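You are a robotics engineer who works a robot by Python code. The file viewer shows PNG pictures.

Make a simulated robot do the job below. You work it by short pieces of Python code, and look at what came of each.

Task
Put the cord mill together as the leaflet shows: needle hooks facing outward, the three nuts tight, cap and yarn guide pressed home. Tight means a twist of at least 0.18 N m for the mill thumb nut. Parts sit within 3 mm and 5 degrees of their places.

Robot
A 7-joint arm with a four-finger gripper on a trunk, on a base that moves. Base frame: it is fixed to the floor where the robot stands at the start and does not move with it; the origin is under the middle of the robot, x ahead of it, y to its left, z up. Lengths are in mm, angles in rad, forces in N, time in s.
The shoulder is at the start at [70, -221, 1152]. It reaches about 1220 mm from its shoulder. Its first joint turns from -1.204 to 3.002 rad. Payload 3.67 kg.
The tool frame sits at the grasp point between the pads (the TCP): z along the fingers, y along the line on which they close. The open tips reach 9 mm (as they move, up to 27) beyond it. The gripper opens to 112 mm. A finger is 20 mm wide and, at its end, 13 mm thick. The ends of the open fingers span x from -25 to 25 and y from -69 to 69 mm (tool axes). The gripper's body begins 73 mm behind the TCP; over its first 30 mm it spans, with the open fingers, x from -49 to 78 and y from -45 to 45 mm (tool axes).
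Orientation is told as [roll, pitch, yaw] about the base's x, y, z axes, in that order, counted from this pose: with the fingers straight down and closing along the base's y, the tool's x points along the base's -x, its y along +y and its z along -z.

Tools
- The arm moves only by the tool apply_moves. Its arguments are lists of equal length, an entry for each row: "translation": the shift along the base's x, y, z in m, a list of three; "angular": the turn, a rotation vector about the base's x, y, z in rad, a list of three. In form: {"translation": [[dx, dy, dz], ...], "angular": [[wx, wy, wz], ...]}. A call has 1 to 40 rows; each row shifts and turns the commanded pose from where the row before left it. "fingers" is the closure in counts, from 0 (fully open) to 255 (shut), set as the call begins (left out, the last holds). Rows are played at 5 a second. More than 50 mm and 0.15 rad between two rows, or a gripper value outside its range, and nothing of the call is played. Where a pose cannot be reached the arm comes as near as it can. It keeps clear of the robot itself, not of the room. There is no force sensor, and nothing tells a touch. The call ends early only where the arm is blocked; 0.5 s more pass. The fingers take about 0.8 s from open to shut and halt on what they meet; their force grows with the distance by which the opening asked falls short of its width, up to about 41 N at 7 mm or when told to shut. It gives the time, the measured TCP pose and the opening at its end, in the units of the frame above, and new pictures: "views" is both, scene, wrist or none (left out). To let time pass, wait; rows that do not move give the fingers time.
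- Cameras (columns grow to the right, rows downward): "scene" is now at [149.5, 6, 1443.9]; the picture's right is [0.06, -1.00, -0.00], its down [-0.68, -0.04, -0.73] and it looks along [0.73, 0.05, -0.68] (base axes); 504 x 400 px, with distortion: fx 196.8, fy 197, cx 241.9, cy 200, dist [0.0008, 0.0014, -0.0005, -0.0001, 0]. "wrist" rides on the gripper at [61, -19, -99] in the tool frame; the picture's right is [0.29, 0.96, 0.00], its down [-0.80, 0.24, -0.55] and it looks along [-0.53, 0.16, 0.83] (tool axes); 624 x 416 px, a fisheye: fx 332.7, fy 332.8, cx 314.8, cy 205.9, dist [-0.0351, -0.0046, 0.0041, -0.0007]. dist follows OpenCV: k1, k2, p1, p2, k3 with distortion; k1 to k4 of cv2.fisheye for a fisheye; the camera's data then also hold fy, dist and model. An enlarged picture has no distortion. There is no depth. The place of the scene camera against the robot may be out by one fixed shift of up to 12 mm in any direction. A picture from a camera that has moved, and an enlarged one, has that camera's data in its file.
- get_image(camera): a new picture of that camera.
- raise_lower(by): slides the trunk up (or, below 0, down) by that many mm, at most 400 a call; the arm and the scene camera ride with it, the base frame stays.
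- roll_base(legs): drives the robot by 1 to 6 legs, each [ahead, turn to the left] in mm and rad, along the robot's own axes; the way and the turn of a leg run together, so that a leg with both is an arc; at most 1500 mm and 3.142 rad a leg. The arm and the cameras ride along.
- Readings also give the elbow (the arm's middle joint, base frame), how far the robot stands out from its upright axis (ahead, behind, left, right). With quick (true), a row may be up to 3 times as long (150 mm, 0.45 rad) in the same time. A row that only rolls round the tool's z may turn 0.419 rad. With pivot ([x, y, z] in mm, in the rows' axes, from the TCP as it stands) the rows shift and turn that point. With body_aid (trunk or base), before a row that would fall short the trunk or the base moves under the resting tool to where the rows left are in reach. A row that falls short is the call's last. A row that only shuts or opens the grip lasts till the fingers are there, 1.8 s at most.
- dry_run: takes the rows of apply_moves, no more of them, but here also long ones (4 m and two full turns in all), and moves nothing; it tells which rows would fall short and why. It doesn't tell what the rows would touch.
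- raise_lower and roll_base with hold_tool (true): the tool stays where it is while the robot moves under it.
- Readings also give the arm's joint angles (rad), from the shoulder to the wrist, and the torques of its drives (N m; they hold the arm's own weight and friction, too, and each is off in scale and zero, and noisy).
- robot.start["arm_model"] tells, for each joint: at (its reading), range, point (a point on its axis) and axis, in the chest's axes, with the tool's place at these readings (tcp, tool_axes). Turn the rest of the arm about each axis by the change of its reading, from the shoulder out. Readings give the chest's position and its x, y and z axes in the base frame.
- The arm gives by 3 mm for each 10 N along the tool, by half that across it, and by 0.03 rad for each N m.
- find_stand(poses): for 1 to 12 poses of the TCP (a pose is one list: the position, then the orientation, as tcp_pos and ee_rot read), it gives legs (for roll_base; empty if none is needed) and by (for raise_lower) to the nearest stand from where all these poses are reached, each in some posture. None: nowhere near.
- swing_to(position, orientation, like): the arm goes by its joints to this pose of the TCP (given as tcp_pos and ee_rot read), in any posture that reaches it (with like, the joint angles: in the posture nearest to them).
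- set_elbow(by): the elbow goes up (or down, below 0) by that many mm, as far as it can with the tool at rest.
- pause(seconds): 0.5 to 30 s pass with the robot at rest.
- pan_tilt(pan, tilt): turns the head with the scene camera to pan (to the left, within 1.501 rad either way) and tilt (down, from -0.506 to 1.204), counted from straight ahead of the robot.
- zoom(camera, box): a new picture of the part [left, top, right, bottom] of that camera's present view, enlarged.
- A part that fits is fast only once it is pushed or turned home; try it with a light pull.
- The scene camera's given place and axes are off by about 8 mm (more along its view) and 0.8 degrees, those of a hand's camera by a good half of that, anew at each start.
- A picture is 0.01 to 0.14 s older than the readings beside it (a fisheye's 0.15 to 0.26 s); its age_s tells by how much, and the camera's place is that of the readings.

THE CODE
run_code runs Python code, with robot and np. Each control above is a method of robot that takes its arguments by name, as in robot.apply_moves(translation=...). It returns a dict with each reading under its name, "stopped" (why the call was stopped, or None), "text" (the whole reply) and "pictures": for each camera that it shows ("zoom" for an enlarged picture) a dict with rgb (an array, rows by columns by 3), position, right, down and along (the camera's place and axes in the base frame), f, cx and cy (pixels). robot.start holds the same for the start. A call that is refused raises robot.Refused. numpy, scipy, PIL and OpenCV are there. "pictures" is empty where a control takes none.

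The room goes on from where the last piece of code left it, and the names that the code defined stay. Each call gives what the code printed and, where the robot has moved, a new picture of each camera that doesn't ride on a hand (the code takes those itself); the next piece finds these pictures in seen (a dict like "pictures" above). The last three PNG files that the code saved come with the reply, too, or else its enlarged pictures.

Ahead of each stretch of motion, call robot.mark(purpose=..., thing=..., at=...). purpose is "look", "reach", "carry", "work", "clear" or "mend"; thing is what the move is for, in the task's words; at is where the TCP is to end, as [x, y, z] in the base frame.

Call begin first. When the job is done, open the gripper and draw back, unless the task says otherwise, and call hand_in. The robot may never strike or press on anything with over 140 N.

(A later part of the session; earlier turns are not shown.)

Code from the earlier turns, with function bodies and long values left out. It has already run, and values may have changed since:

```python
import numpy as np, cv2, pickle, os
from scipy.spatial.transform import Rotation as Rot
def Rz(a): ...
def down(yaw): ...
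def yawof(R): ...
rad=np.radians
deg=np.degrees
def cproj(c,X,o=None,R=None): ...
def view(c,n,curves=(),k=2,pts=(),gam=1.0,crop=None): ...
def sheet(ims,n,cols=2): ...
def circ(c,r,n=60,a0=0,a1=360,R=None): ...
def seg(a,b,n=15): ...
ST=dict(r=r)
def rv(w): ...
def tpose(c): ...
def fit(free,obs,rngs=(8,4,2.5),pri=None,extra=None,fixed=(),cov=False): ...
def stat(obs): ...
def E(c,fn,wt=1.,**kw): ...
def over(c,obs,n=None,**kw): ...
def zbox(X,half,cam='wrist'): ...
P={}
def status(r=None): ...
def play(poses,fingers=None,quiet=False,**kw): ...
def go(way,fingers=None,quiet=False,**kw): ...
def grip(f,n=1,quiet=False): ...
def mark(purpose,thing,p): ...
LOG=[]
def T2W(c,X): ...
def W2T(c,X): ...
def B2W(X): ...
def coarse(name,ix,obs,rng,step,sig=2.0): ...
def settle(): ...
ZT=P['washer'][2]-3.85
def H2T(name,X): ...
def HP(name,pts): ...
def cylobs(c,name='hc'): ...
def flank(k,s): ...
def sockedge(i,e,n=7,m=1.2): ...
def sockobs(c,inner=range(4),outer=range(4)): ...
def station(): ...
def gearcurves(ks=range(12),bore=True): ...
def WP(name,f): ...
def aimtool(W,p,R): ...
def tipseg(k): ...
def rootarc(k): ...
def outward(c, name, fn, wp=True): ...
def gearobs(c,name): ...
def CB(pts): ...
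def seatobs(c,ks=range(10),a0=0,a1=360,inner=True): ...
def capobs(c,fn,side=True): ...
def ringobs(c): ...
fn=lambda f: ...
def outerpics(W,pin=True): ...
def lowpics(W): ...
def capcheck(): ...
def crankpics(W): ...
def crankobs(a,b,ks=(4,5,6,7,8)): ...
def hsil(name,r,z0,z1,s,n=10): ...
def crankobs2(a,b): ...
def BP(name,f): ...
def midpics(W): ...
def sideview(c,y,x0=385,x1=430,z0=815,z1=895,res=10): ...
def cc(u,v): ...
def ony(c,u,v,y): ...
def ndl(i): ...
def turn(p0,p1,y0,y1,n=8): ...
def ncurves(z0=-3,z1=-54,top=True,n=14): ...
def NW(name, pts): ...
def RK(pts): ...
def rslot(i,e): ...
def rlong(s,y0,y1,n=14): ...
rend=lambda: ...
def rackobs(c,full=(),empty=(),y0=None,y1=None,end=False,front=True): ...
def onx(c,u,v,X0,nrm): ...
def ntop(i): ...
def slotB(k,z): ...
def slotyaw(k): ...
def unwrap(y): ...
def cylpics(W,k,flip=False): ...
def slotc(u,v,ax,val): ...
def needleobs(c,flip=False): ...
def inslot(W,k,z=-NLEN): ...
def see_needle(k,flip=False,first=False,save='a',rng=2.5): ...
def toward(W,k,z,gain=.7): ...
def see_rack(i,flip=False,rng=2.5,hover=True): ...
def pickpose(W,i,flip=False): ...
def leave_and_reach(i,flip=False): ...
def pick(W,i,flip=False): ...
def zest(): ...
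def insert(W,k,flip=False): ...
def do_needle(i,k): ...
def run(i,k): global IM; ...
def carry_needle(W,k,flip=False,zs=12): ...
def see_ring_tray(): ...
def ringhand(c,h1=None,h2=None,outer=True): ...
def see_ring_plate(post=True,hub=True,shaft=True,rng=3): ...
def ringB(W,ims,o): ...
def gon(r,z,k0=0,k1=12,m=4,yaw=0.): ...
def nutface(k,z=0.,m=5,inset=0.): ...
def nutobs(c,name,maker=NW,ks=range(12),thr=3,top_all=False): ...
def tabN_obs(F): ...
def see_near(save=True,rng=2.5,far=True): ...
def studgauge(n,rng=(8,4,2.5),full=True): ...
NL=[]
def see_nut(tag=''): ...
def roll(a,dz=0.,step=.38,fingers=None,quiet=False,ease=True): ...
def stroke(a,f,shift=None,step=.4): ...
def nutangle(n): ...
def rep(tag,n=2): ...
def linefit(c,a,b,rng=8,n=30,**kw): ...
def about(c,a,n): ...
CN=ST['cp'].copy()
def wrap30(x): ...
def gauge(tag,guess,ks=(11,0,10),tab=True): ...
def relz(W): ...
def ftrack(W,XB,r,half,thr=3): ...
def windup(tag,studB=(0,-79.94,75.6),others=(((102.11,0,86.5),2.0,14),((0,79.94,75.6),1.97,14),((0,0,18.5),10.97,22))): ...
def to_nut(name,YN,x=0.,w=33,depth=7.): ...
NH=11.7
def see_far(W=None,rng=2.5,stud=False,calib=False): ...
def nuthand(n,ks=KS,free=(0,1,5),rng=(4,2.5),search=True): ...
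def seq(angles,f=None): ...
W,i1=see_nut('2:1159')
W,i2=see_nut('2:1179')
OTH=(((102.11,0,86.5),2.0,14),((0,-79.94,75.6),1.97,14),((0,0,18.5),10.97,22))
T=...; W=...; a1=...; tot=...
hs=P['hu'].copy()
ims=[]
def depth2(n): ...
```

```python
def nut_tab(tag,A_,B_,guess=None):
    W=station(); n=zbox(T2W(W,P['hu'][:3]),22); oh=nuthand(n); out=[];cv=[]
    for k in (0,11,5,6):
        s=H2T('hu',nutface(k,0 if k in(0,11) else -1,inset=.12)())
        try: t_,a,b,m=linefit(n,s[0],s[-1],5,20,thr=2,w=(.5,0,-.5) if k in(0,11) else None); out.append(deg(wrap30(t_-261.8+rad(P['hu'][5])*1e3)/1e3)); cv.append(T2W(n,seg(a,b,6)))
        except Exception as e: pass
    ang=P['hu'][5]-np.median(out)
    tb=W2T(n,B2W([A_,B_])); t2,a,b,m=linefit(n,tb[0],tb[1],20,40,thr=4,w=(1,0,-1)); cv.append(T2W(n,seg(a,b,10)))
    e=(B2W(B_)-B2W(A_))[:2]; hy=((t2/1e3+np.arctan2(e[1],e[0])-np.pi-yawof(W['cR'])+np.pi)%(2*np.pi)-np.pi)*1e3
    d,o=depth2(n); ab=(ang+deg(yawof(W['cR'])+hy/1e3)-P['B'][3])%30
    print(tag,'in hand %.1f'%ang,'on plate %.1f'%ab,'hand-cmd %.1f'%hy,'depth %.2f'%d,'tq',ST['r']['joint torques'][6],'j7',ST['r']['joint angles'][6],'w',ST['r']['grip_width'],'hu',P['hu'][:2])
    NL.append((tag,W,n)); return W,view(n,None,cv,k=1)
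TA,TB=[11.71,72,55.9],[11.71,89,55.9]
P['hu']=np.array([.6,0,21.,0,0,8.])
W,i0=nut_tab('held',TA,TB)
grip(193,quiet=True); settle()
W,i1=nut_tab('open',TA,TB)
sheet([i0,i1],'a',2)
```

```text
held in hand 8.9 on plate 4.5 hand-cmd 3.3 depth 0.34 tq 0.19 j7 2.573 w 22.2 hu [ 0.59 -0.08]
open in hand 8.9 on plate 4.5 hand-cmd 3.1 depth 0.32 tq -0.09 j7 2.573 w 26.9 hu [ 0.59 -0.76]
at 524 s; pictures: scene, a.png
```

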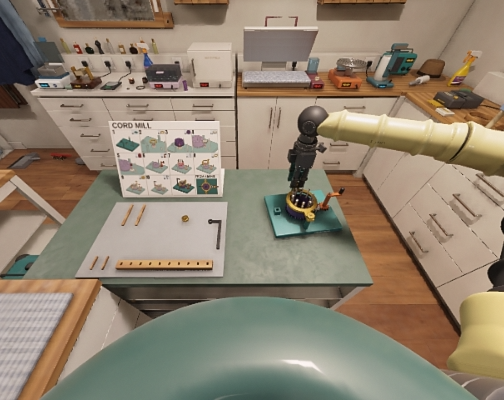

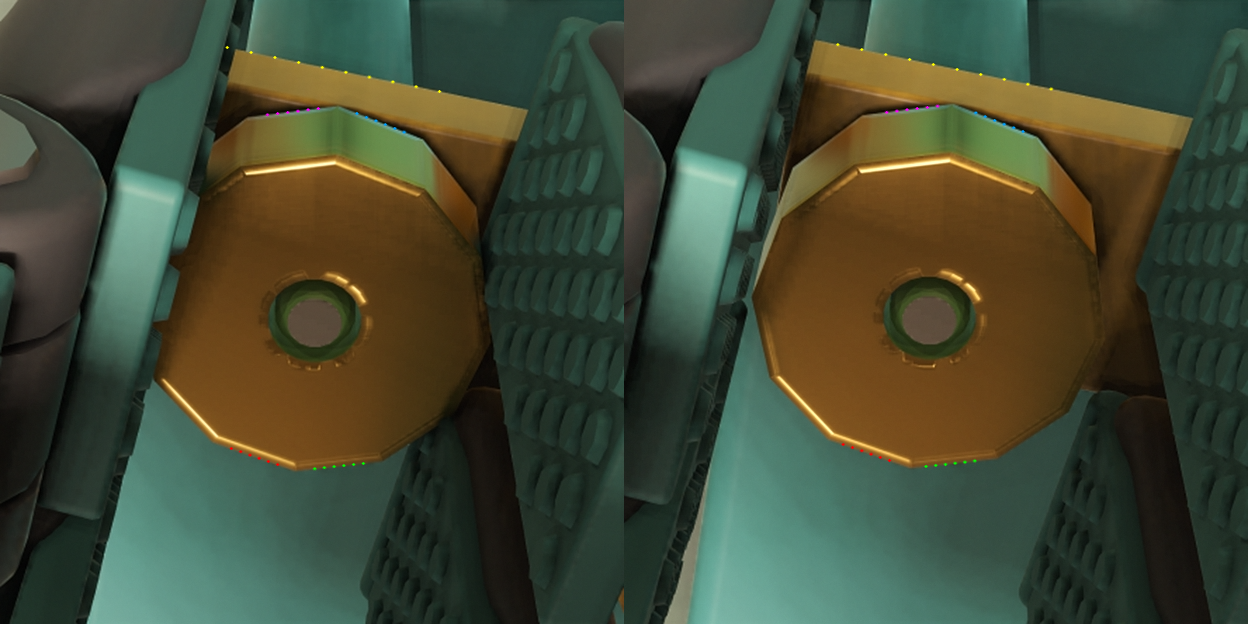

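```python
T=[]
for i in range(5): settle(); T.append(ST['r']['joint torques'][6])
print(T,np.mean(T)); status()
W,i1=nut_tab('open',TA,TB)
for l in LOG[-42:]: print('%.1f'%l[0],'yaw %.1f'%deg(yawof(l[2])),'err %.1f'%(Rot.from_matrix(l[4]@l[2].T).as_rotvec()[2]*1e3),'w',l[5],'f',l[6],'j7',l[7][6],'tq',l[8][4:])
sheet([i1],'a',1)
```

```text
[0.08, 0.05, -0.09, -0.07, 0.04] 0.0020000000000000005
t 527.0 p [ 690.62 -207.45  920.  ] yaw 92.9 err [ 1.41 -0.7   0.34] mrad [ 5.  -0.7 -2.5] w 26.9 j [1.702, 0.894, 1.417, 1.957, 1.628, 1.487, 2.573] tq [39.02, -2.79, 19.55, 0.88, -0.33, 0.11, 0.04] 
open in hand 8.9 on plate 4.5 hand-cmd 3.5 depth 0.33 tq 0.04 j7 2.573 w 26.9 hu [ 0.68 -0.76]
428.0 yaw 50.7 err -3.2 w 27.8 f 193 j7 -2.787 tq [-0.28, 0.11, 0.11]
432.5 yaw 80.7 err -3.8 w 22.2 f 210 j7 2.969 tq [-0.22, -0.15, -0.26]
436.9 yaw 20.7 err 4.4 w 27.6 f 193 j7 -2.272 tq [-0.24, -0.28, -0.19]
439.1 yaw -79.3 err -3.3 w 22.8 f 211 j7 -0.522 tq [-0.25, 0.6, 0.01]
440.9 yaw -124.3 err 2.0 w 22.8 f 211 j7 0.262 tq [-0.21, 0.75, 0.03]
442.5 yaw -169.3 err 3.4 w 22.8 f 211 j7 1.044 tq [-0.35, 0.71, 0.06]
444.2 yaw 140.7 err 1.0 w 23.3 f 211 j7 1.916 tq [-0.19, -0.5, 0.15]
445.9 yaw 90.7 err -1.3 w 22.1 f 211 j7 2.793 tq [-0.13, -0.29, 0.13]
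447.4 yaw 85.7 err 4.0 w 22.1 f 255 j7 2.875 tq [-0.27, 0.41, -0.05]
448.6 yaw 80.7 err 2.2 w 21.4 f 255 j7 2.965 tq [-0.53, 0.46, 0.04]
454.0 yaw -142.1 err -0.4 w 27.0 f 193 j7 0.576 tq [-0.36, 0.19, -0.03]
455.0 yaw -142.1 err -4.4 w 30.6 f 186 j7 0.571 tq [-0.26, 0.05, 0.04]
456.5 yaw -146.1 err 2.4 w 25.9 f 255 j7 0.637 tq [-0.02, 0.08, 0.03]
457.5 yaw -151.1 err 2.7 w 25.8 f 255 j7 0.73 tq [-0.2, 0.04, -0.01]
459.0 yaw -151.1 err -1.3 w 25.8 f 255 j7 0.73 tq [-0.25, 0.13, -0.19]
460.3 yaw -163.1 err -1.8 w 24.5 f 255 j7 0.953 tq [0.06, 0.09, -0.11]
461.5 yaw -163.1 err -3.8 w 24.5 f 255 j7 0.955 tq [-0.46, 0.53, -0.17]
462.4 yaw -163.5 err 3.1 w 24.5 f 255 j7 0.953 tq [-0.16, -0.21, -0.13]
463.3 yaw -163.9 err 3.1 w 24.5 f 255 j7 0.962 tq [-0.03, -0.42, 0.01]
464.9 yaw -166.9 err 11.5 w 23.9 f 255 j7 1.009 tq [0.24, -0.26, 0.19]
466.0 yaw -166.9 err -3.5 w 30.3 f 186 j7 1.023 tq [-0.15, 0.0, -0.05]
468.2 yaw -166.9 err -3.5 w 29.8 f 186 j7 1.021 tq [-0.2, 0.34, -0.06]
474.3 yaw 20.0 err -6.4 w 33.2 f 179 j7 -1.874 tq [-0.15, 0.01, -0.1]
475.5 yaw 20.0 err -6.4 w 33.2 f 179 j7 -1.878 tq [-0.35, -0.04, -0.04]
477.7 yaw 20.2 err 0.7 w 33.2 f 179 j7 -1.885 tq [-0.21, 0.02, -0.07]
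478.4 yaw 20.2 err 0.7 w 22.1 f 255 j7 -1.887 tq [-0.39, 0.16, 0.09]
482.9 yaw 48.0 err -9.1 w 22.1 f 255 j7 -2.915 tq [-0.18, 0.06, -0.12]
484.6 yaw 48.0 err -9.1 w 22.1 f 255 j7 -2.915 tq [-0.22, 0.02, 0.1]
487.2 yaw 48.0 err -9.1 w 22.1 f 255 j7 -2.916 tq [-0.42, -0.01, -0.03]
488.7 yaw 48.0 err -9.1 w 22.1 f 255 j7 -2.915 tq [-0.34, 0.12, -0.12]
492.8 yaw 78.0 err -5.7 w 21.6 f 255 j7 2.836 tq [0.21, 0.46, -0.09]
497.1 yaw 48.0 err 1.9 w 27.7 f 193 j7 -2.929 tq [-0.24, 0.22, 0.03]
501.2 yaw 78.0 err -6.7 w 22.1 f 255 j7 2.841 tq [0.35, 0.49, 0.2]
505.9 yaw 48.0 err -6.1 w 26.9 f 193 j7 -2.922 tq [-0.22, -0.14, -0.02]
510.0 yaw 78.0 err -7.7 w 23.1 f 255 j7 2.845 tq [-0.06, 0.82, -0.3]
513.5 yaw -42.0 err 0.7 w 27.3 f 193 j7 -1.36 tq [-0.32, 0.0, -0.11]
516.3 yaw 149.0 err 1.2 w 22.1 f 255 j7 1.593 tq [0.22, 0.63, 0.32]
518.5 yaw 129.0 err 3.2 w 22.1 f 255 j7 1.943 tq [0.6, 0.66, 0.11]
519.9 yaw 117.0 err 2.7 w 22.1 f 255 j7 2.15 tq [0.21, 0.35, 0.15]
521.2 yaw 105.0 err 5.1 w 22.2 f 255 j7 2.356 tq [0.08, 0.61, 0.32]
522.8 yaw 93.0 err 2.5 w 22.2 f 255 j7 2.567 tq [0.1, 0.73, 0.2]
523.9 yaw 93.0 err -4.5 w 26.9 f 193 j7 2.574 tq [-0.19, 0.19, -0.19]
at 527 s; pictures: scene, a.png
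```

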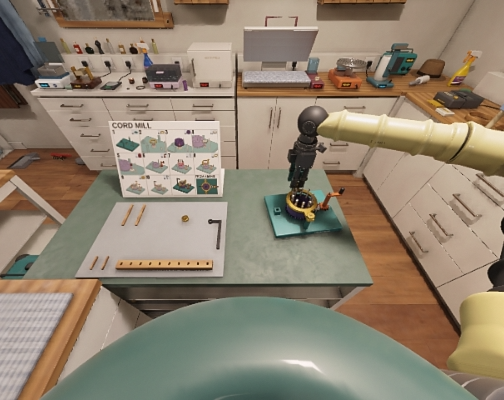

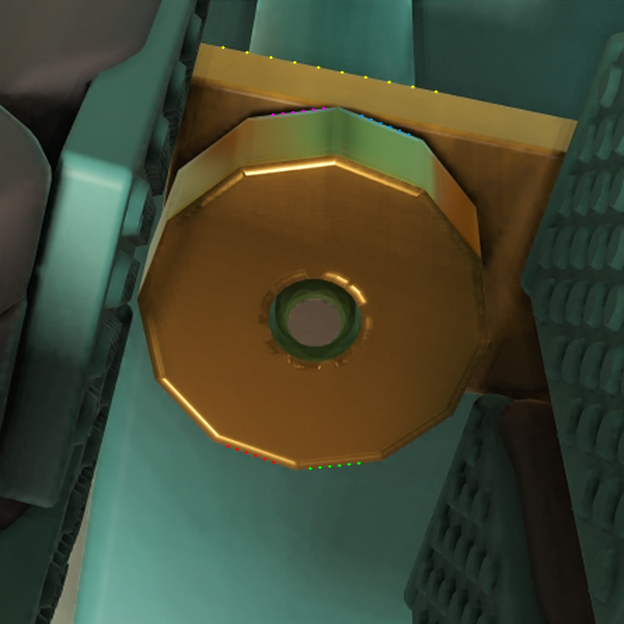

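```python
p=ST['cp'].copy(); sh=tpose(W)[1]@np.array([0,-.4,0])+[0,0,.5]
roll(-46,step=.3,quiet=True)
p,R=ST['cp']+sh,ST['cR']; play([(p,R),(p,R)],255,quiet=True); settle()
P['hu']=np.array([.6,0,21.,0,0,-7.]); ims=[]
TA2,TB2=[11.71,74,55.9],[11.71,90,55.9]
W,i=nut_tab('0',TA2,TB2); ims.append(i)
for k in range(1,5):
    seq([2.5,2.5]); settle(); W,i=nut_tab('%d'%(5*k),TA2,TB2); ims.append(i)
sheet([cv2.resize(i,(380,380)) for i in ims],'a',5)
```

```text
0 in hand -7.6 on plate 4.4 hand-cmd 8.5 depth 0.34 tq -0.03 j7 1.763 w 21.9 hu [ 0.77 -0.09]
t 530.1 p [ 693.1  -208.24  919.6 ] yaw 134.6 err [ 3.5  -1.5  -0.56] mrad [ 2.9  2.8 11. ] w 21.9 j [1.717, 0.89, 1.407, 1.953, 1.642, 1.489, 1.84] tq [40.76, 0.19, 21.02, -1.92, -0.36, 0.19, 0.36] 
5 in hand -6.6 on plate 0.4 hand-cmd 9.5 depth 0.33 tq 0.02 j7 1.848 w 21.9 hu [ 0.62 -0.1 ]
t 531.2 p [ 693.19 -208.26  919.6 ] yaw 129.5 err [ 3.59 -1.53 -0.56] mrad [7.5 3.5 9.2] w 22.3 j [1.721, 0.892, 1.401, 1.953, 1.646, 1.484, 1.927] tq [41.42, 0.02, 20.71, -0.52, -0.58, 0.21, 0.32] 
10 in hand -6.4 on plate 3.7 hand-cmd 151.7 depth 0.31 tq 0.17 j7 1.934 w 22.3 hu [ 0.61 -0.11]
t 532.4 p [ 693.12 -208.14  919.6 ] yaw 124.4 err [ 3.52 -1.41 -0.56] mrad [3.8 5.  6.5] w 22.3 j [1.726, 0.888, 1.396, 1.951, 1.646, 1.485, 2.018] tq [42.25, 0.43, 20.86, -1.8, -0.45, 0.03, 0.41] 
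15 in hand -5.5 on plate 22.2 hand-cmd 20.6 depth 0.35 tq 0.11 j7 2.026 w 22.3 hu [ 0.61 -0.09]
t 533.6 p [ 693.12 -208.14  919.6 ] yaw 119.7 err [ 3.52 -1.41 -0.56] mrad [ 4.1  6.9 11.8] w 22.3 j [1.73, 0.888, 1.391, 1.951, 1.648, 1.482, 2.1] tq [40.79, -2.14, 21.42, -0.19, -0.08, -0.44, 0.23] 
20 in hand -5.2 on plate 27.9 hand-cmd 204.3 depth 0.33 tq 0.05 j7 2.108 w 22.3 hu [ 0.64 -0.1 ]
at 534 s; pictures: scene, a.png
```

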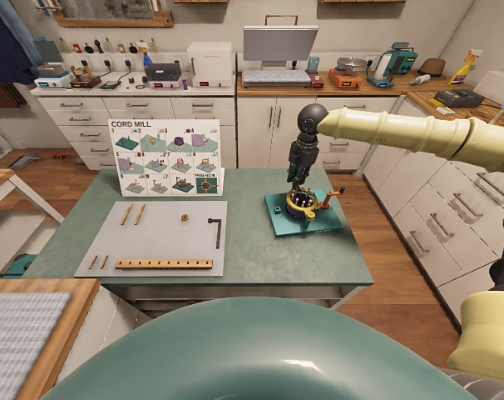

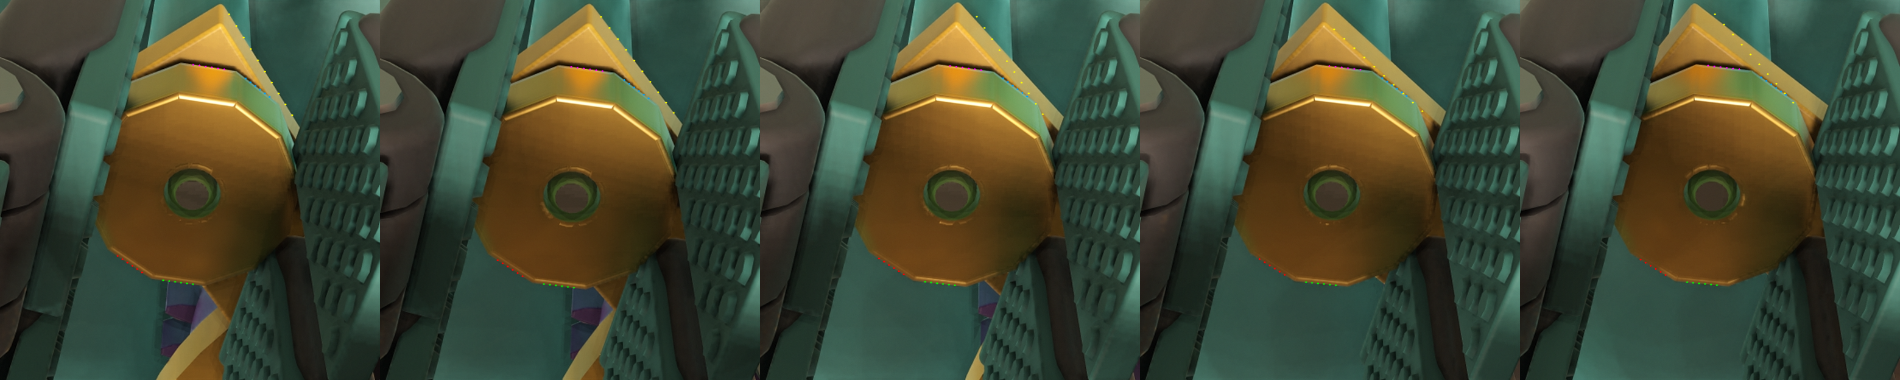

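```python
ims=[]
for k in range(1,3):
    a1=P['hu'][5]; seq([2,4,4,4,4,3]); settle(); W,i=nut_tab('+%d'%(21*k),TA,TB); ims.append(i)
sheet(ims+[view(zbox(B2W([0,0,50]),150,'scene'),None,k=1.2)],'a',3)
```

```text
t 535.5 p [ 693.22 -208.17  919.7 ] yaw 98.9 err [ 3.62 -1.43 -0.46] mrad [ 4.1  6.7 15.3] w 22.7 j [1.737, 0.887, 1.384, 1.951, 1.655, 1.478, 2.463] tq [41.09, -4.19, 21.9, -0.43, -0.15, -0.63, 0.34] 
+21 in hand -2.2 on plate 29.0 hand-cmd 13.3 depth 0.33 tq 0.15 j7 2.475 w 22.7 hu [ 0.72 -0.07]
t 537.7 p [ 693.1  -208.24  919.8 ] yaw 77.4 err [ 3.5  -1.5  -0.36] mrad [ 5.1 -0.1  7.8] w 23.2 j [1.731, 0.89, 1.386, 1.955, 1.644, 1.473, 2.838] tq [41.6, -2.11, 20.43, -1.11, -0.67, 0.06, 0.36] 
+42 in hand 1.9 on plate 12.6 hand-cmd 22.0 depth 0.33 tq 0.09 j7 2.843 w 23.2 hu [ 0.79 -0.08]
at 538 s; pictures: scene, a.png
```

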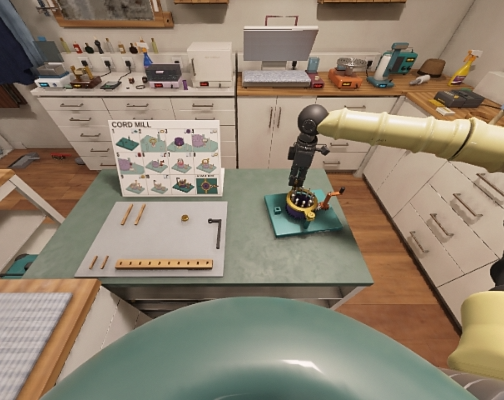

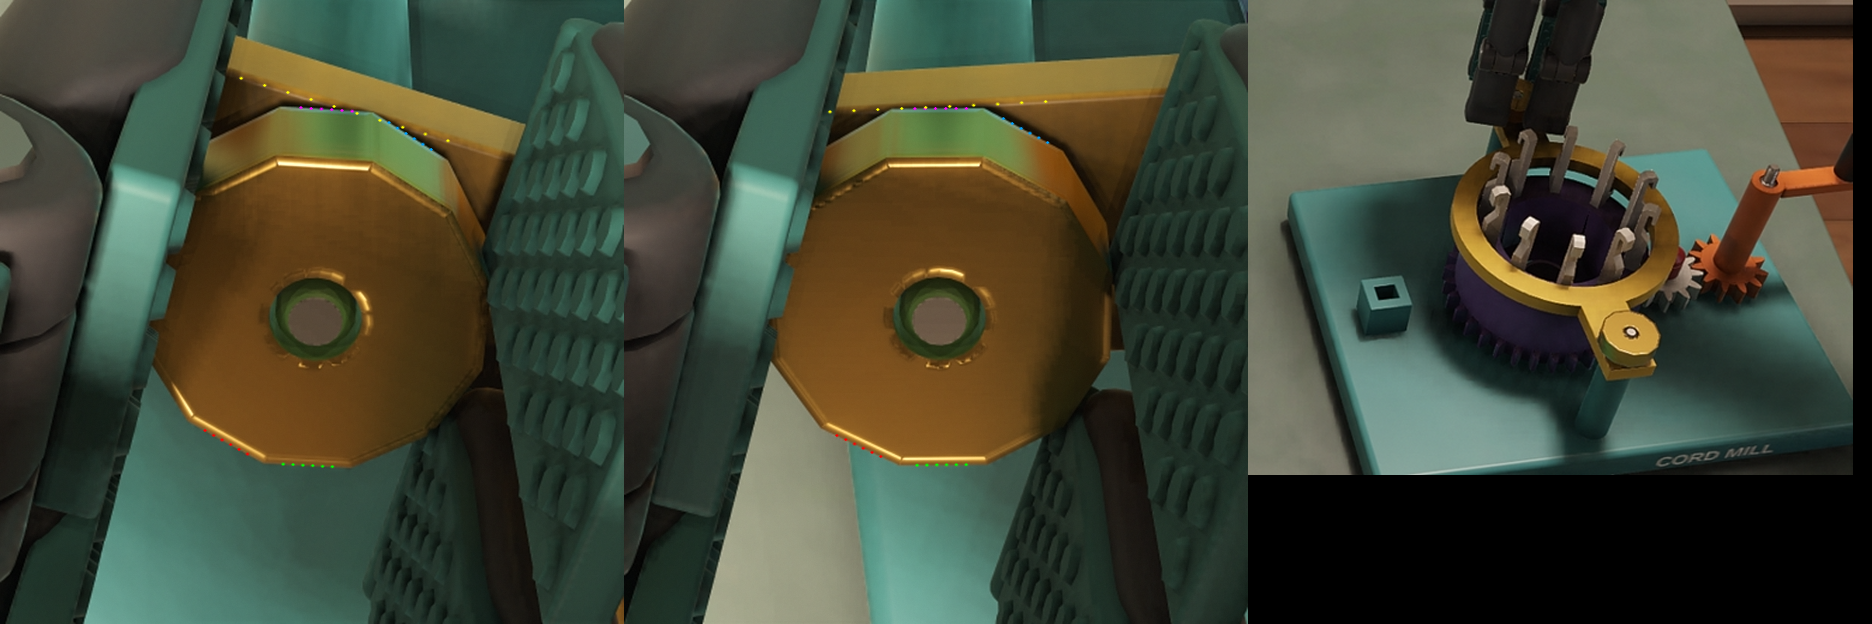

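```python
p=ST['cp'].copy(); mark('clear','nut',p+[0,0,38])
R1=down(rad(-166.2)); y0=unwrap(deg(yawof(ST['cR']))); print(y0,CN)
play([(p,ST['cR'])],188,quiet=True)
go([(p+[0,0,14],None,45),(p+[0,0,42],None,90)],quiet=True)
mark('reach','nut',CN+[3,1,1]); t_=CN+[0,0,1.0]
go([((p+t_)/2+[0,0,56],down(rad((y0-166.2)/2)),120),(t_+[0,0,44],R1,120),(t_+[0,0,36],None,60)],fingers=181,acc=2,w=.73,quiet=True)
go([(t_,None,35)]); settle()
P['hu']=np.array([.5,0,21.,0,0,8.])
W=station(); n=zbox(T2W(W,P['hu'][:3]),22); s,i0=ftrack(W,(0,-79.94,75.6),1.97,16,2); print(s)
P['hu'][:3]=s+[0,0,.3]; o=nutobs(n,'hu',HP,(0,1,11,10,2,4,5,6,7)); print(fit([('hu',[0,1,2,5])],o,(6,4,2.5),cov=True))
sheet([over(n,o,None,k=1),view(W,None,k=1.5)],'a',2)
```

```text
-283.0 [ 530.69 -227.84  917.81]
t 545.8 p [ 533.18 -230.16  919.3 ] yaw -166.7 err [ 2.49 -2.32  0.49] mrad [ 2.7  1.7 -8.7] w 32.2 j [1.695, 1.096, 1.429, 2.334, 1.593, 1.51, 0.997] tq [28.65, -0.54, 17.7, 1.67, -0.21, -0.02, 0.04] 
[ 1.25 -1.75 19.94]
   hu [ 1.29 -1.76 20.19  0.    0.    8.08] +- [0.05 0.02 0.11 0.52]
[(5, 0.11), (5, 0.07), (5, 0.07), (5, 0.06), (5, 0.06), (5, 0.21), (5, 0.01), (5, 0.09), (5, 0.07)]
at 546 s; pictures: scene, a.png
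```

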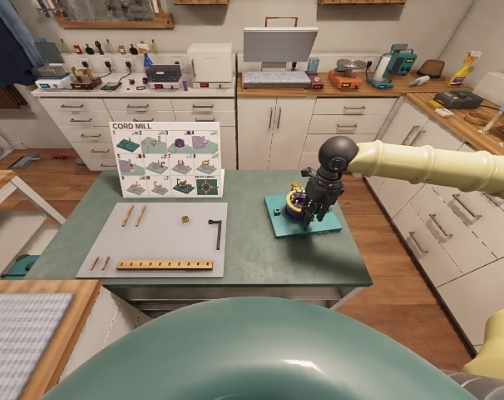

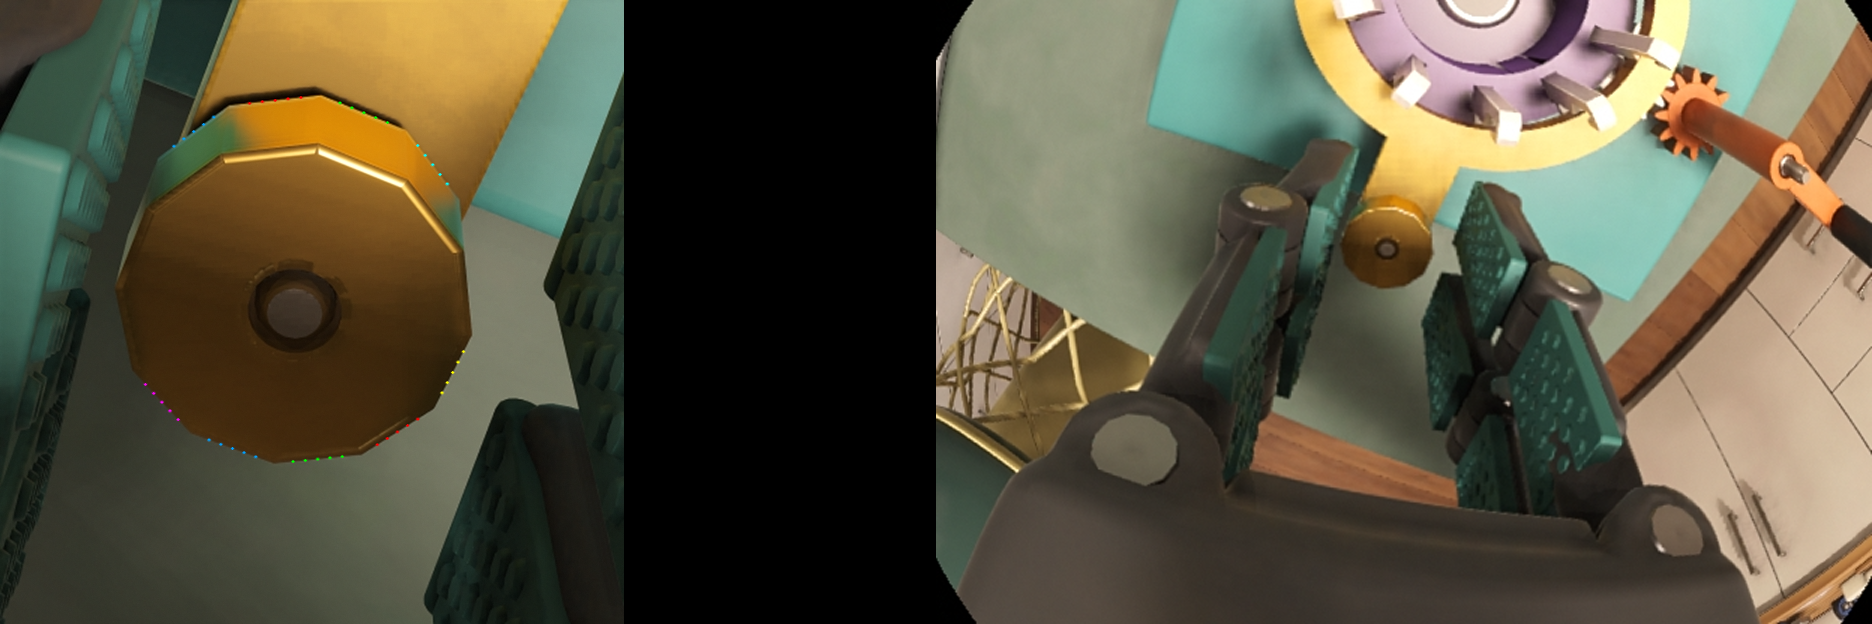

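```python
sh=tpose(W)[1]@np.array([.8,-1.7,0]); mark('work','nut',tpose(W)[0]+sh)
p,R=ST['cp']+sh,ST['cR']; play([(p-sh/2,R),(p,R)],quiet=True)
play([(p,R)]*2+[(p,R@Rz(rad(a))) for a in np.cumsum([1,2,3,4,4,4,3])],255); settle()
P['hu']=np.array([.5,0,20.2,0,0,8.]); TA1,TB1=[10.9,-60,63.3],[10.9,-68,63.3]
W,i1=see_nut('1:+21'); print('depth',depth2(NL[-1][2])[0])
sheet([i1,view(W,None,k=1.5)],'a',2)
```

```text
t 549.4 p [ 533.93 -228.19  919.6 ] yaw 173.0 err [ 2.86 -2.19  0.79] mrad [-3.3  5.5  2.8] w 21.7 j [1.667, 1.089, 1.445, 2.33, 1.58, 1.517, 1.358] tq [29.82, -3.02, 17.13, 1.79, -0.17, -0.67, 0.0] 
1:+21 hu [ 0.69 -0.12 20.2   0.    0.   -2.09] res 0.13 stud depth 0.40 [(20, 0.24)] z 919.6 cmd 918.8 yawerr 1.8 tq7 0.17 j7 1.36
depth 0.3498364004024516
at 550 s; pictures: scene, a.png
```

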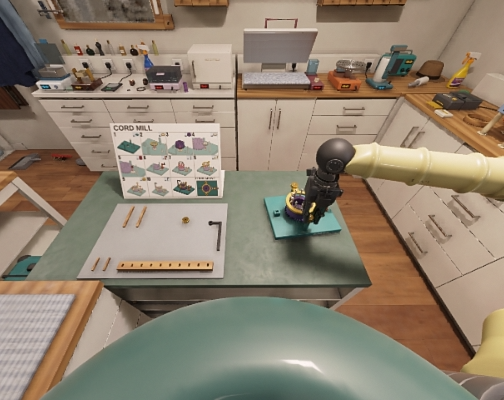

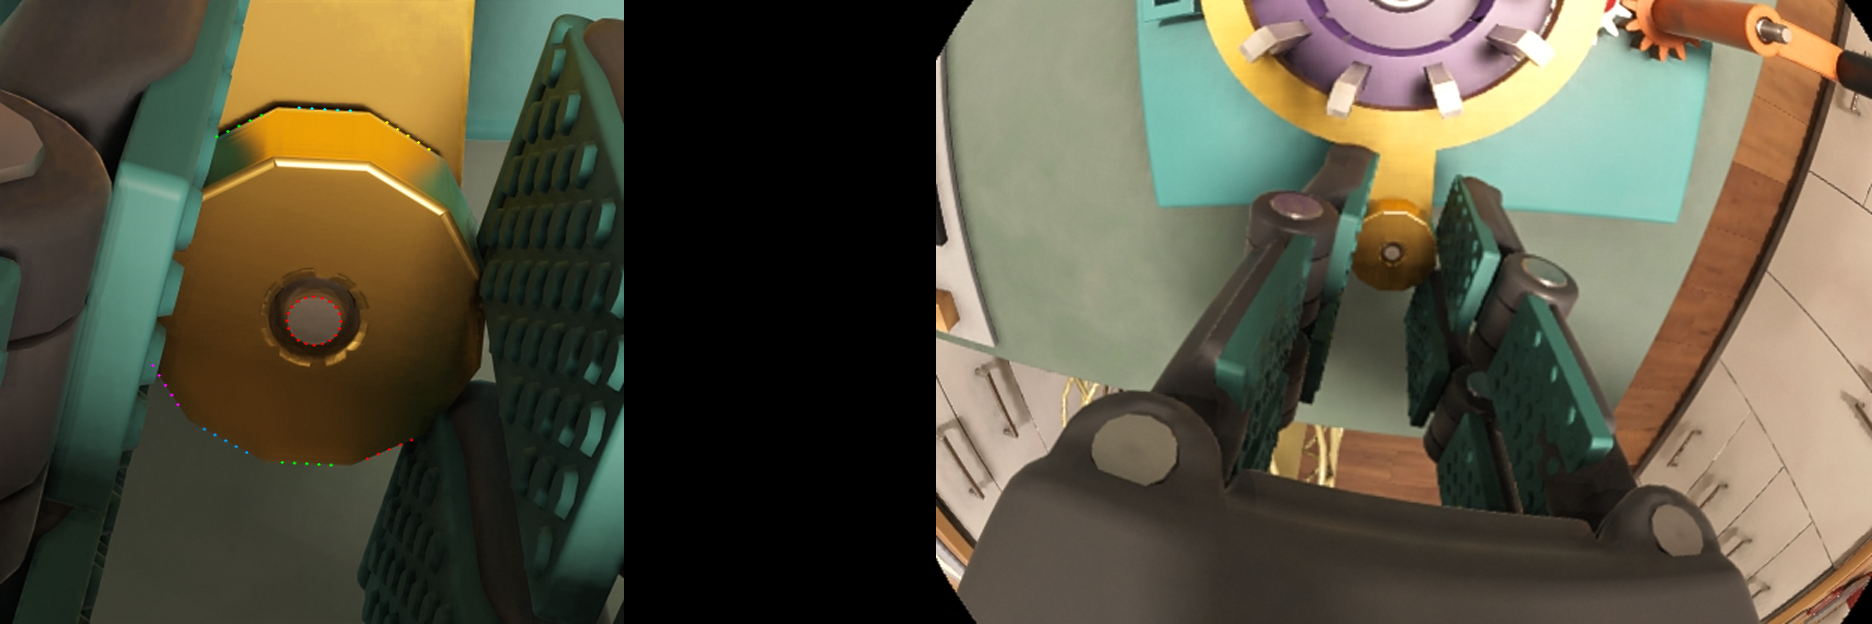

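```python
a1=P['hu'][5]
seq([-1,-1,-1]); T=ST['r']['joint torques'][6]; settle()
W,i1=see_nut('1:-3'); print('depth',depth2(NL[-1][2])[0],'slid',P['hu'][5]-a1,T); a1=P['hu'][5]
seq([-2,-3,-3,-3]); T=ST['r']['joint torques'][6]; settle()
W,i2=see_nut('1:-14'); print('depth',depth2(NL[-1][2])[0],'slid',P['hu'][5]-a1,T)
sheet([i1,i2],'a',2)
```

```text
t 550.6 p [ 533.95 -228.09  919.6 ] yaw 174.5 err [ 2.88 -2.09  0.79] mrad [ -3.4   7.3 -22.6] w 21.9 j [1.669, 1.087, 1.443, 2.33, 1.581, 1.517, 1.33] tq [29.51, -2.66, 17.04, 0.62, -0.29, -0.62, -0.23] 
1:-3 hu [ 0.7  -0.1  20.2   0.    0.   -2.69] res 0.19 stud depth 0.35 [(20, 0.16)] z 919.6 cmd 918.8 yawerr -9.6 tq7 -0.19 j7 1.316
depth 0.34170808122307883 slid -0.606427779195283 -0.23
t 552.2 p [ 533.93 -228.19  919.6 ] yaw -173.9 err [ 2.86 -2.19  0.79] mrad [ -1.4   3.9 -11.6] w 21.9 j [1.676, 1.089, 1.436, 2.332, 1.58, 1.511, 1.129] tq [29.32, -3.84, 16.98, 2.94, -0.32, -0.75, -0.27] 
1:-14 hu [ 0.62 -0.08 20.2   0.    0.   -6.37] res 0.13 stud depth 0.38 [(20, 0.23)] z 919.6 cmd 918.8 yawerr -5.6 tq7 -0.02 j7 1.121
depth 0.34547758738522316 slid -3.6724656184822613 -0.27
at 553 s; pictures: scene, a.png
```

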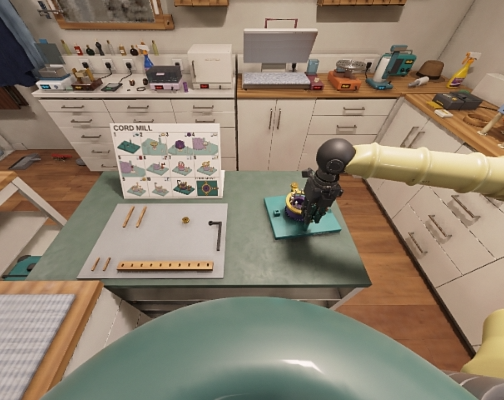

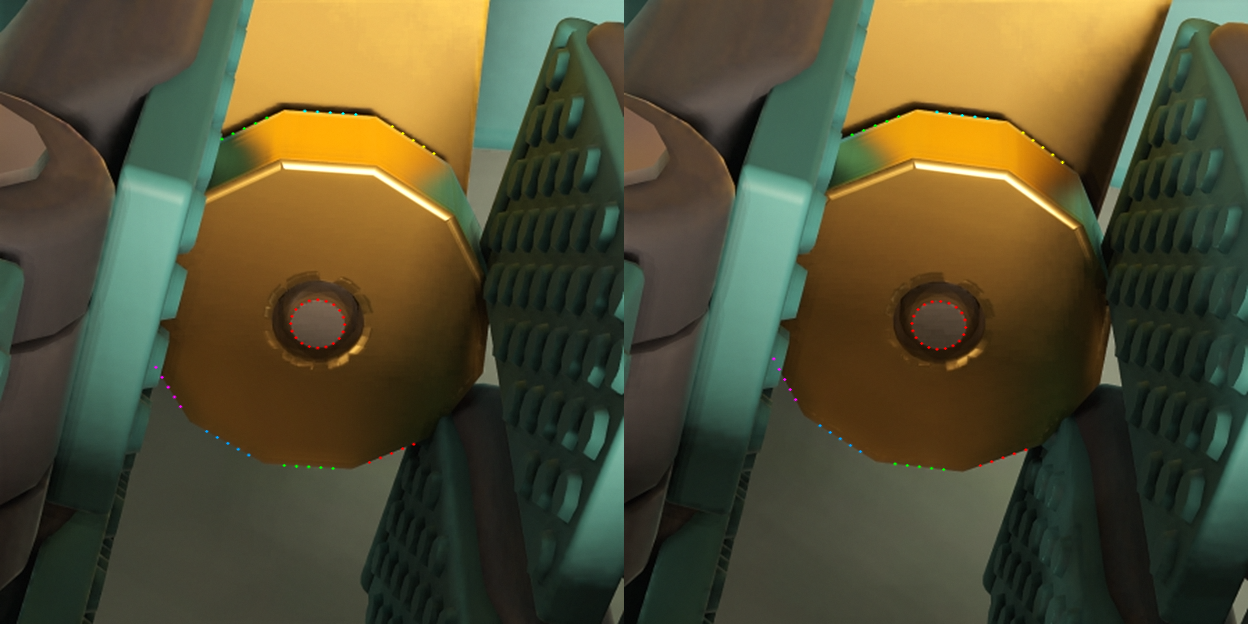

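```python
ims=[]; adv=0
for k in range(2):
    a1=P['hu'][5]; seq([4,9,12]); T=ST['r']['joint torques'][6]; settle()
    W,i=see_nut('1:re%d'%k); sl=(P['hu'][5]-a1+3)%30-3; adv+=25-sl; print('depth %.2f'%depth2(NL[-1][2])[0],'slid %.1f'%sl,'advanced %.1f'%adv,T); ims.append(i)
sheet(ims,'a',2)
```

```text
t 553.6 p [ 531.99 -228.07  920.5 ] yaw 162.4 err [ 0.92 -2.07  1.69] mrad [-3.9  7.6  9.8] w 22.3 j [1.688, 1.087, 1.429, 2.33, 1.59, 1.511, 1.543] tq [29.38, -3.06, 15.63, 1.22, 0.08, -0.55, 0.19] 
1:re0 hu [ 0.6  -0.1  20.2   0.    0.    8.55] res 0.17 stud depth 0.39 [(20, 0.27)] z 920.5 cmd 918.8 yawerr -0.2 tq7 0.03 j7 1.55
depth 0.36 slid 14.9 advanced 10.1 0.19
t 555.1 p [ 531.87 -228.14  920.4 ] yaw 137.4 err [ 0.79 -2.14  1.59] mrad [-0.1  1.4 11.1] w 22.3 j [1.648, 1.091, 1.45, 2.332, 1.562, 1.51, 1.977] tq [28.68, -2.43, 17.03, 2.41, -0.01, -0.1, 0.39] 
1:re1 hu [ 0.59 -0.09 20.2   0.    0.   12.35] res 0.14 stud depth 0.35 [(20, 0.21)] z 920.4 cmd 918.8 yawerr 2.1 tq7 0.25 j7 1.986
depth 0.40 slid 3.8 advanced 31.3 0.39
at 556 s; pictures: scene, a.png
```

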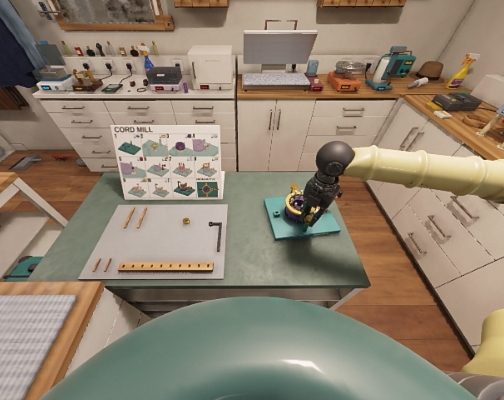

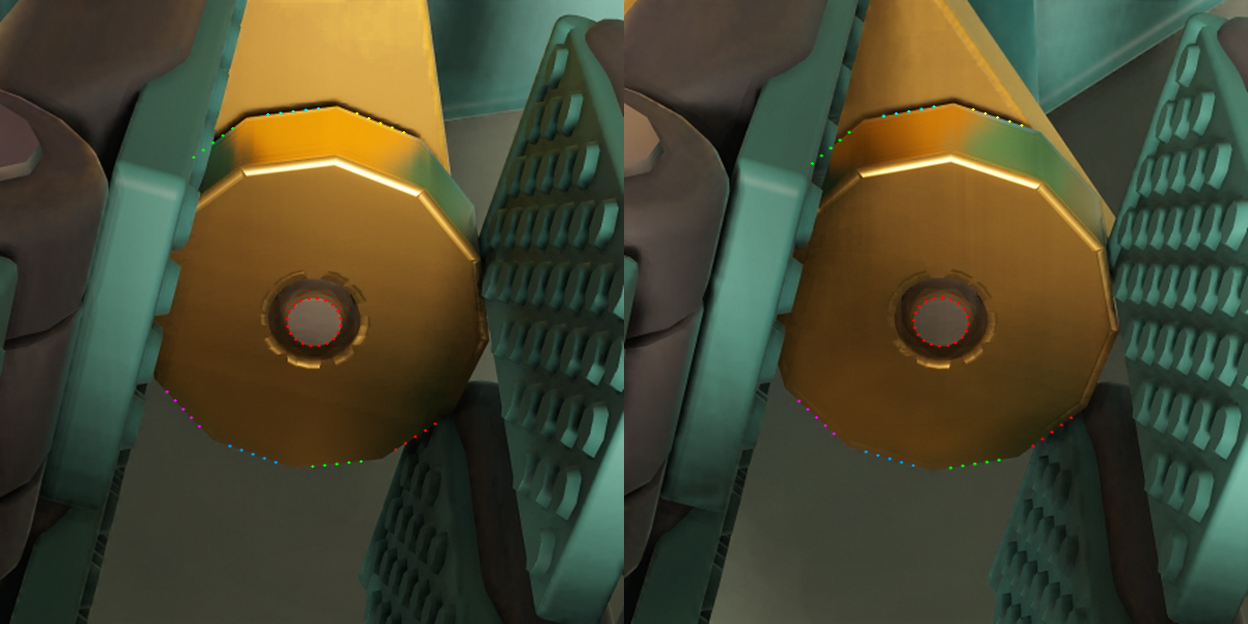

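```python
ims=[]
for k in range(2):
    a1=P['hu'][5]; seq([4,9,11]); T=ST['r']['joint torques'][6]; settle()
    W,i=see_nut('1:re%d'%(k+2)); sl=(P['hu'][5]-a1+3)%30-3; adv+=24-sl; print('depth %.2f'%depth2(NL[-1][2])[0],'slid %.1f'%sl,'advanced %.1f'%adv,T); ims.append(i)
sheet(ims+[view(zbox(B2W([0,0,50]),150,'scene'),None,k=1.2)],'a',3)
```

```text
t 556.5 p [ 531.89 -228.04  920.4 ] yaw 113.8 err [ 0.82 -2.05  1.59] mrad [-3.5  0.6 18. ] w 23.1 j [1.663, 1.089, 1.433, 2.332, 1.564, 1.504, 2.393] tq [28.39, -2.22, 16.97, 1.29, -0.32, -0.88, 0.6] 
1:re2 hu [  0.61  -0.09  20.2    0.     0.   -13.39] res 0.10 stud depth 0.32 [(20, 0.15)] z 920.4 cmd 918.8 yawerr 8.0 tq7 0.23 j7 2.403
depth 0.33 slid 4.3 advanced 51.0 0.6
t 558.0 p [ 531.87 -228.14  920.2 ] yaw 88.3 err [ 0.79 -2.14  1.39] mrad [ 3.  -0.1 -8.2] w 22.3 j [1.696, 1.091, 1.417, 2.334, 1.585, 1.499, 2.831] tq [29.78, -3.01, 16.67, 1.97, -0.27, -0.37, -0.17] 
1:re3 hu [ 0.59 -0.06 20.2   0.    0.    3.69] res 0.11 stud depth 0.41 [(20, 0.26)] z 920.2 cmd 918.8 yawerr -8.2 tq7 -0.18 j7 2.833
depth 0.36 slid 17.1 advanced 57.9 -0.17
at 558 s; pictures: scene, a.png
```

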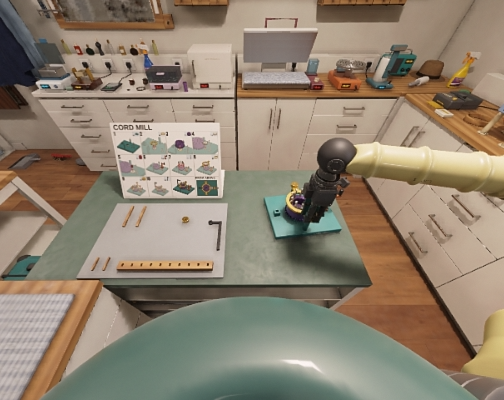

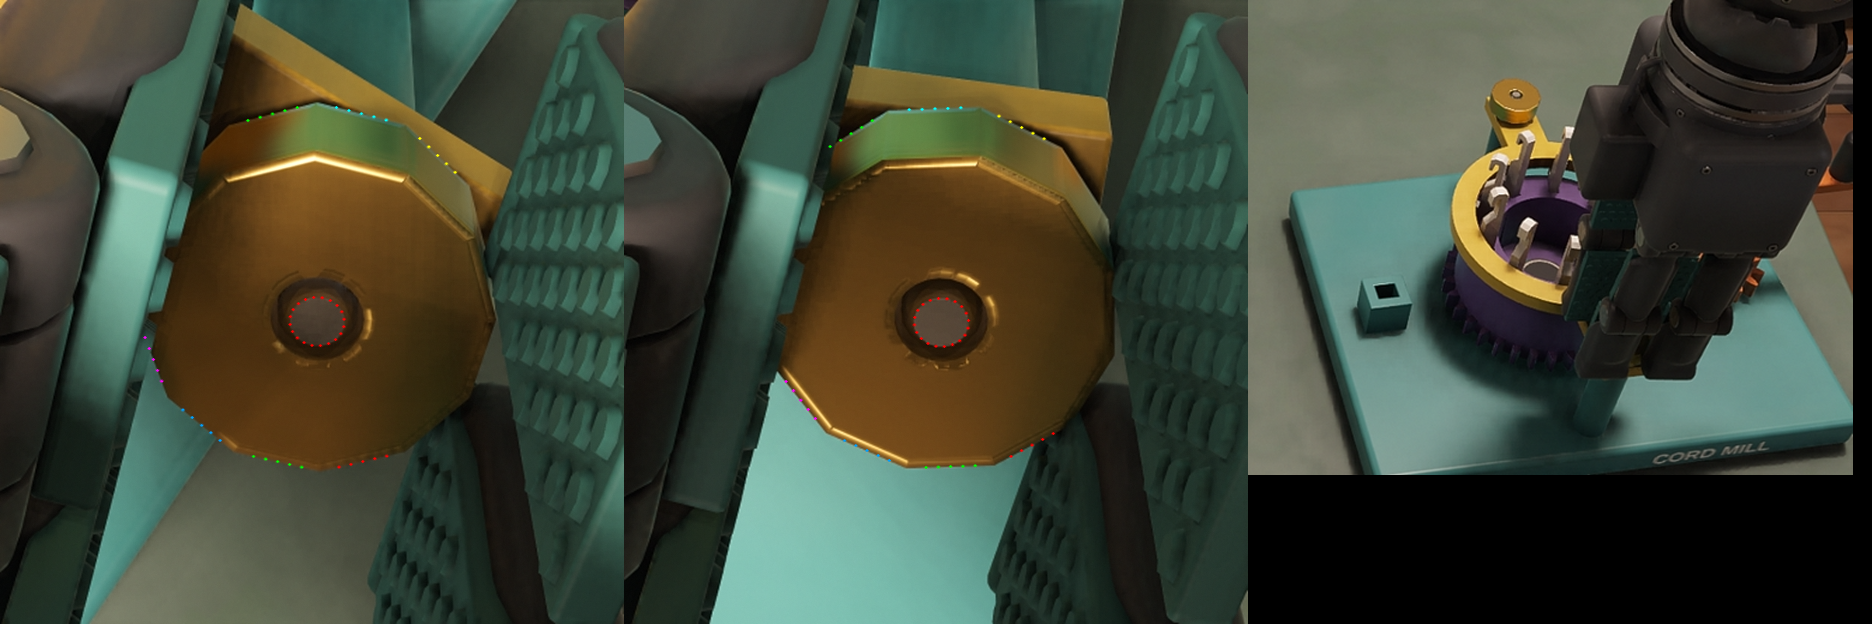

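```python
play([(ST['cp'],ST['cR'])],188,quiet=True)
P['nuA'][:2]=[588.0,215.8]
X3=-17.5
W=to_nut('nuA',-4.5,x=X3,w=34,depth=8.)
```

```text
t 569.7 p [571.48 214.69 857.7 ] yaw -4.7 err [ 3.93 -1.49  0.08] mrad [-2.3 -3.8 -3.8] w 34.0 j [1.508, 0.147, 1.492, 1.834, 1.485, 1.506, -1.372] tq [44.88, 0.44, 20.96, 3.66, -0.28, 0.09, 0.0] 
   nuA [588.24 215.85 819.62   0.     0.    10.33] +- [0.03 0.02 0.78]
[(5, 0.44), (5, 0.18), (5, 0.08), (5, 0.14), (5, 0.14), (5, 0.64), (5, 1.04), (5, 1.46), (5, 1.75), (5, 1.31), (5, 0.84)]
[-16.43   2.24  38.68]
at 570 s; pictures: scene, a.png
```

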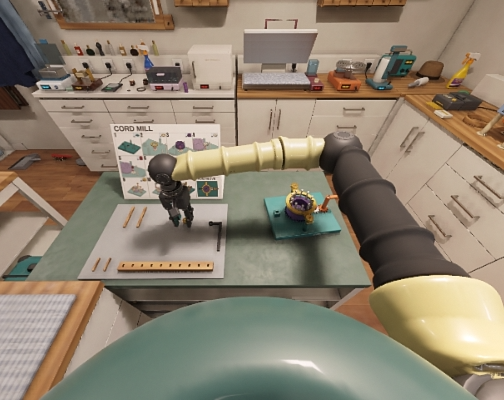

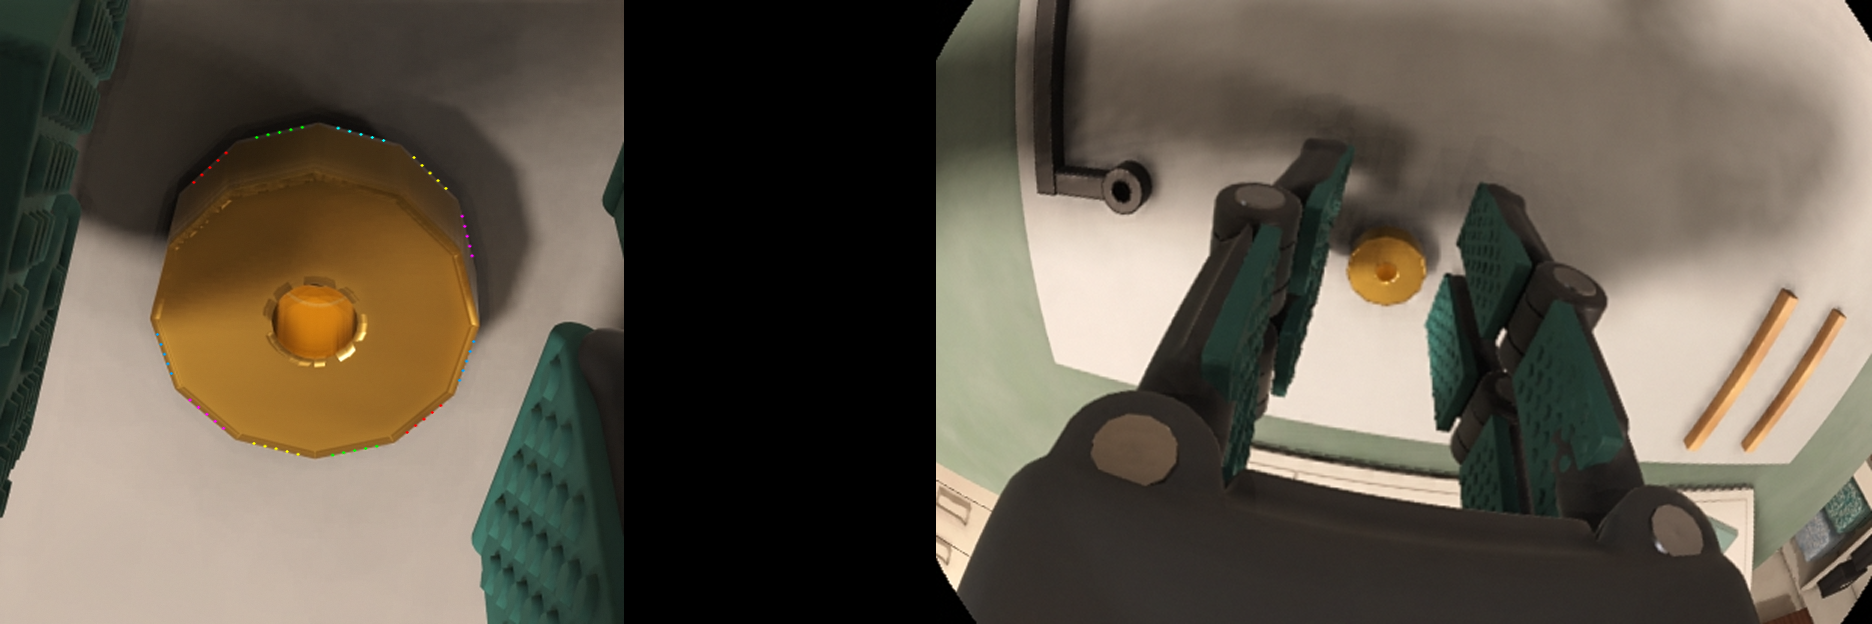

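```python
Gy=[W,zbox([575,118,815],22),zbox([575,88,815],26),zbox([530,78,815],30)]
n=zbox(P['nuA'][:3],24); on=nutobs(n,'nuA'); print(fit([('nuA',[0,1,2,5])],on,(5,3,2),cov=True)); print(W2T(W,P['nuA'][:3]))
dzs=P['nuA'][2]-(ZT+NH); print('height seen minus known',dzs)
Rg=down(rad(P['nuA'][5]-15)); tg=P['nuA'][:3]-Rg@[X3,0,28.2-8.0]
ph,Rh=aimtool(W,tg,Rg); Rh=rv(.6*Rot.from_matrix(Rh@W['cR'].T).as_rotvec())@W['cR']
print(ph-ST['cp']); assert -20<(ph-ST['cp'])[2]<-15
go([(ph+[0,0,10],Rh,30),(ph,None,30)],quiet=True); grip(255,n=2); settle()
W=station(); n2=zbox(P['nuA'][:3],22)
P['hu']=np.r_[W2T(W,P['nuA'][:3]),0,0,15.]; print(P['hu'])
def nuthand3(n,free=(0,1,5),search=True,ks=(11,0,10,4,5,6,7)):
    o=nutobs(n,'hu',HP,ks,thr=2)
    if search: coarse('hu',[0,1],o,[2,1.5],[.1,.1],1.6)
    fit([('hu',list(free))],o,(5,3,2)); return o
o=nuthand3(n2); o=nuthand3(n2,(0,1,2,5),False); print(P['hu'],stat(o))
sheet([over(n,on,None,k=1),over(n2,o,None,k=1),view(Gy[2],None,k=1,gam=.6)],'a',3)
```

```text
nuA [587.85 215.73 820.34   0.     0.    10.41] +- [0.07 0.02 0.12 0.53]
[(5, 0.09), (5, 0.08), (5, 0.16), (5, 0.09), (5, 0.03), (5, 0.14), (5, 0.02), (5, 0.03), (5, 0.16), (5, 0.02), (5, 0.08)]
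[-16.05   2.08  37.96]
height seen minus known 0.7199146568178776
[ -1.13   2.11 -17.7 ]
t 572.6 p [569.59 217.59 838.9 ] yaw -4.7 err [ 3.17 -0.69 -1.03] mrad [-3.4 -6.1 -4.4] w 24.5 j [1.492, 0.141, 1.471, 1.827, 1.466, 1.487, -1.37] tq [44.04, 0.28, 20.39, 3.61, 0.04, 0.14, 0.06] 
[-17.04   0.22  19.02   0.     0.    15.  ]
[-17.41  -0.04  19.81   0.     0.    24.33] [(5, 0.02), (5, 0.11), (5, 0.11), (5, 0.02), (5, 0.1), (5, 0.09), (3, 0.26)]
at 573 s; pictures: scene, a.png
```

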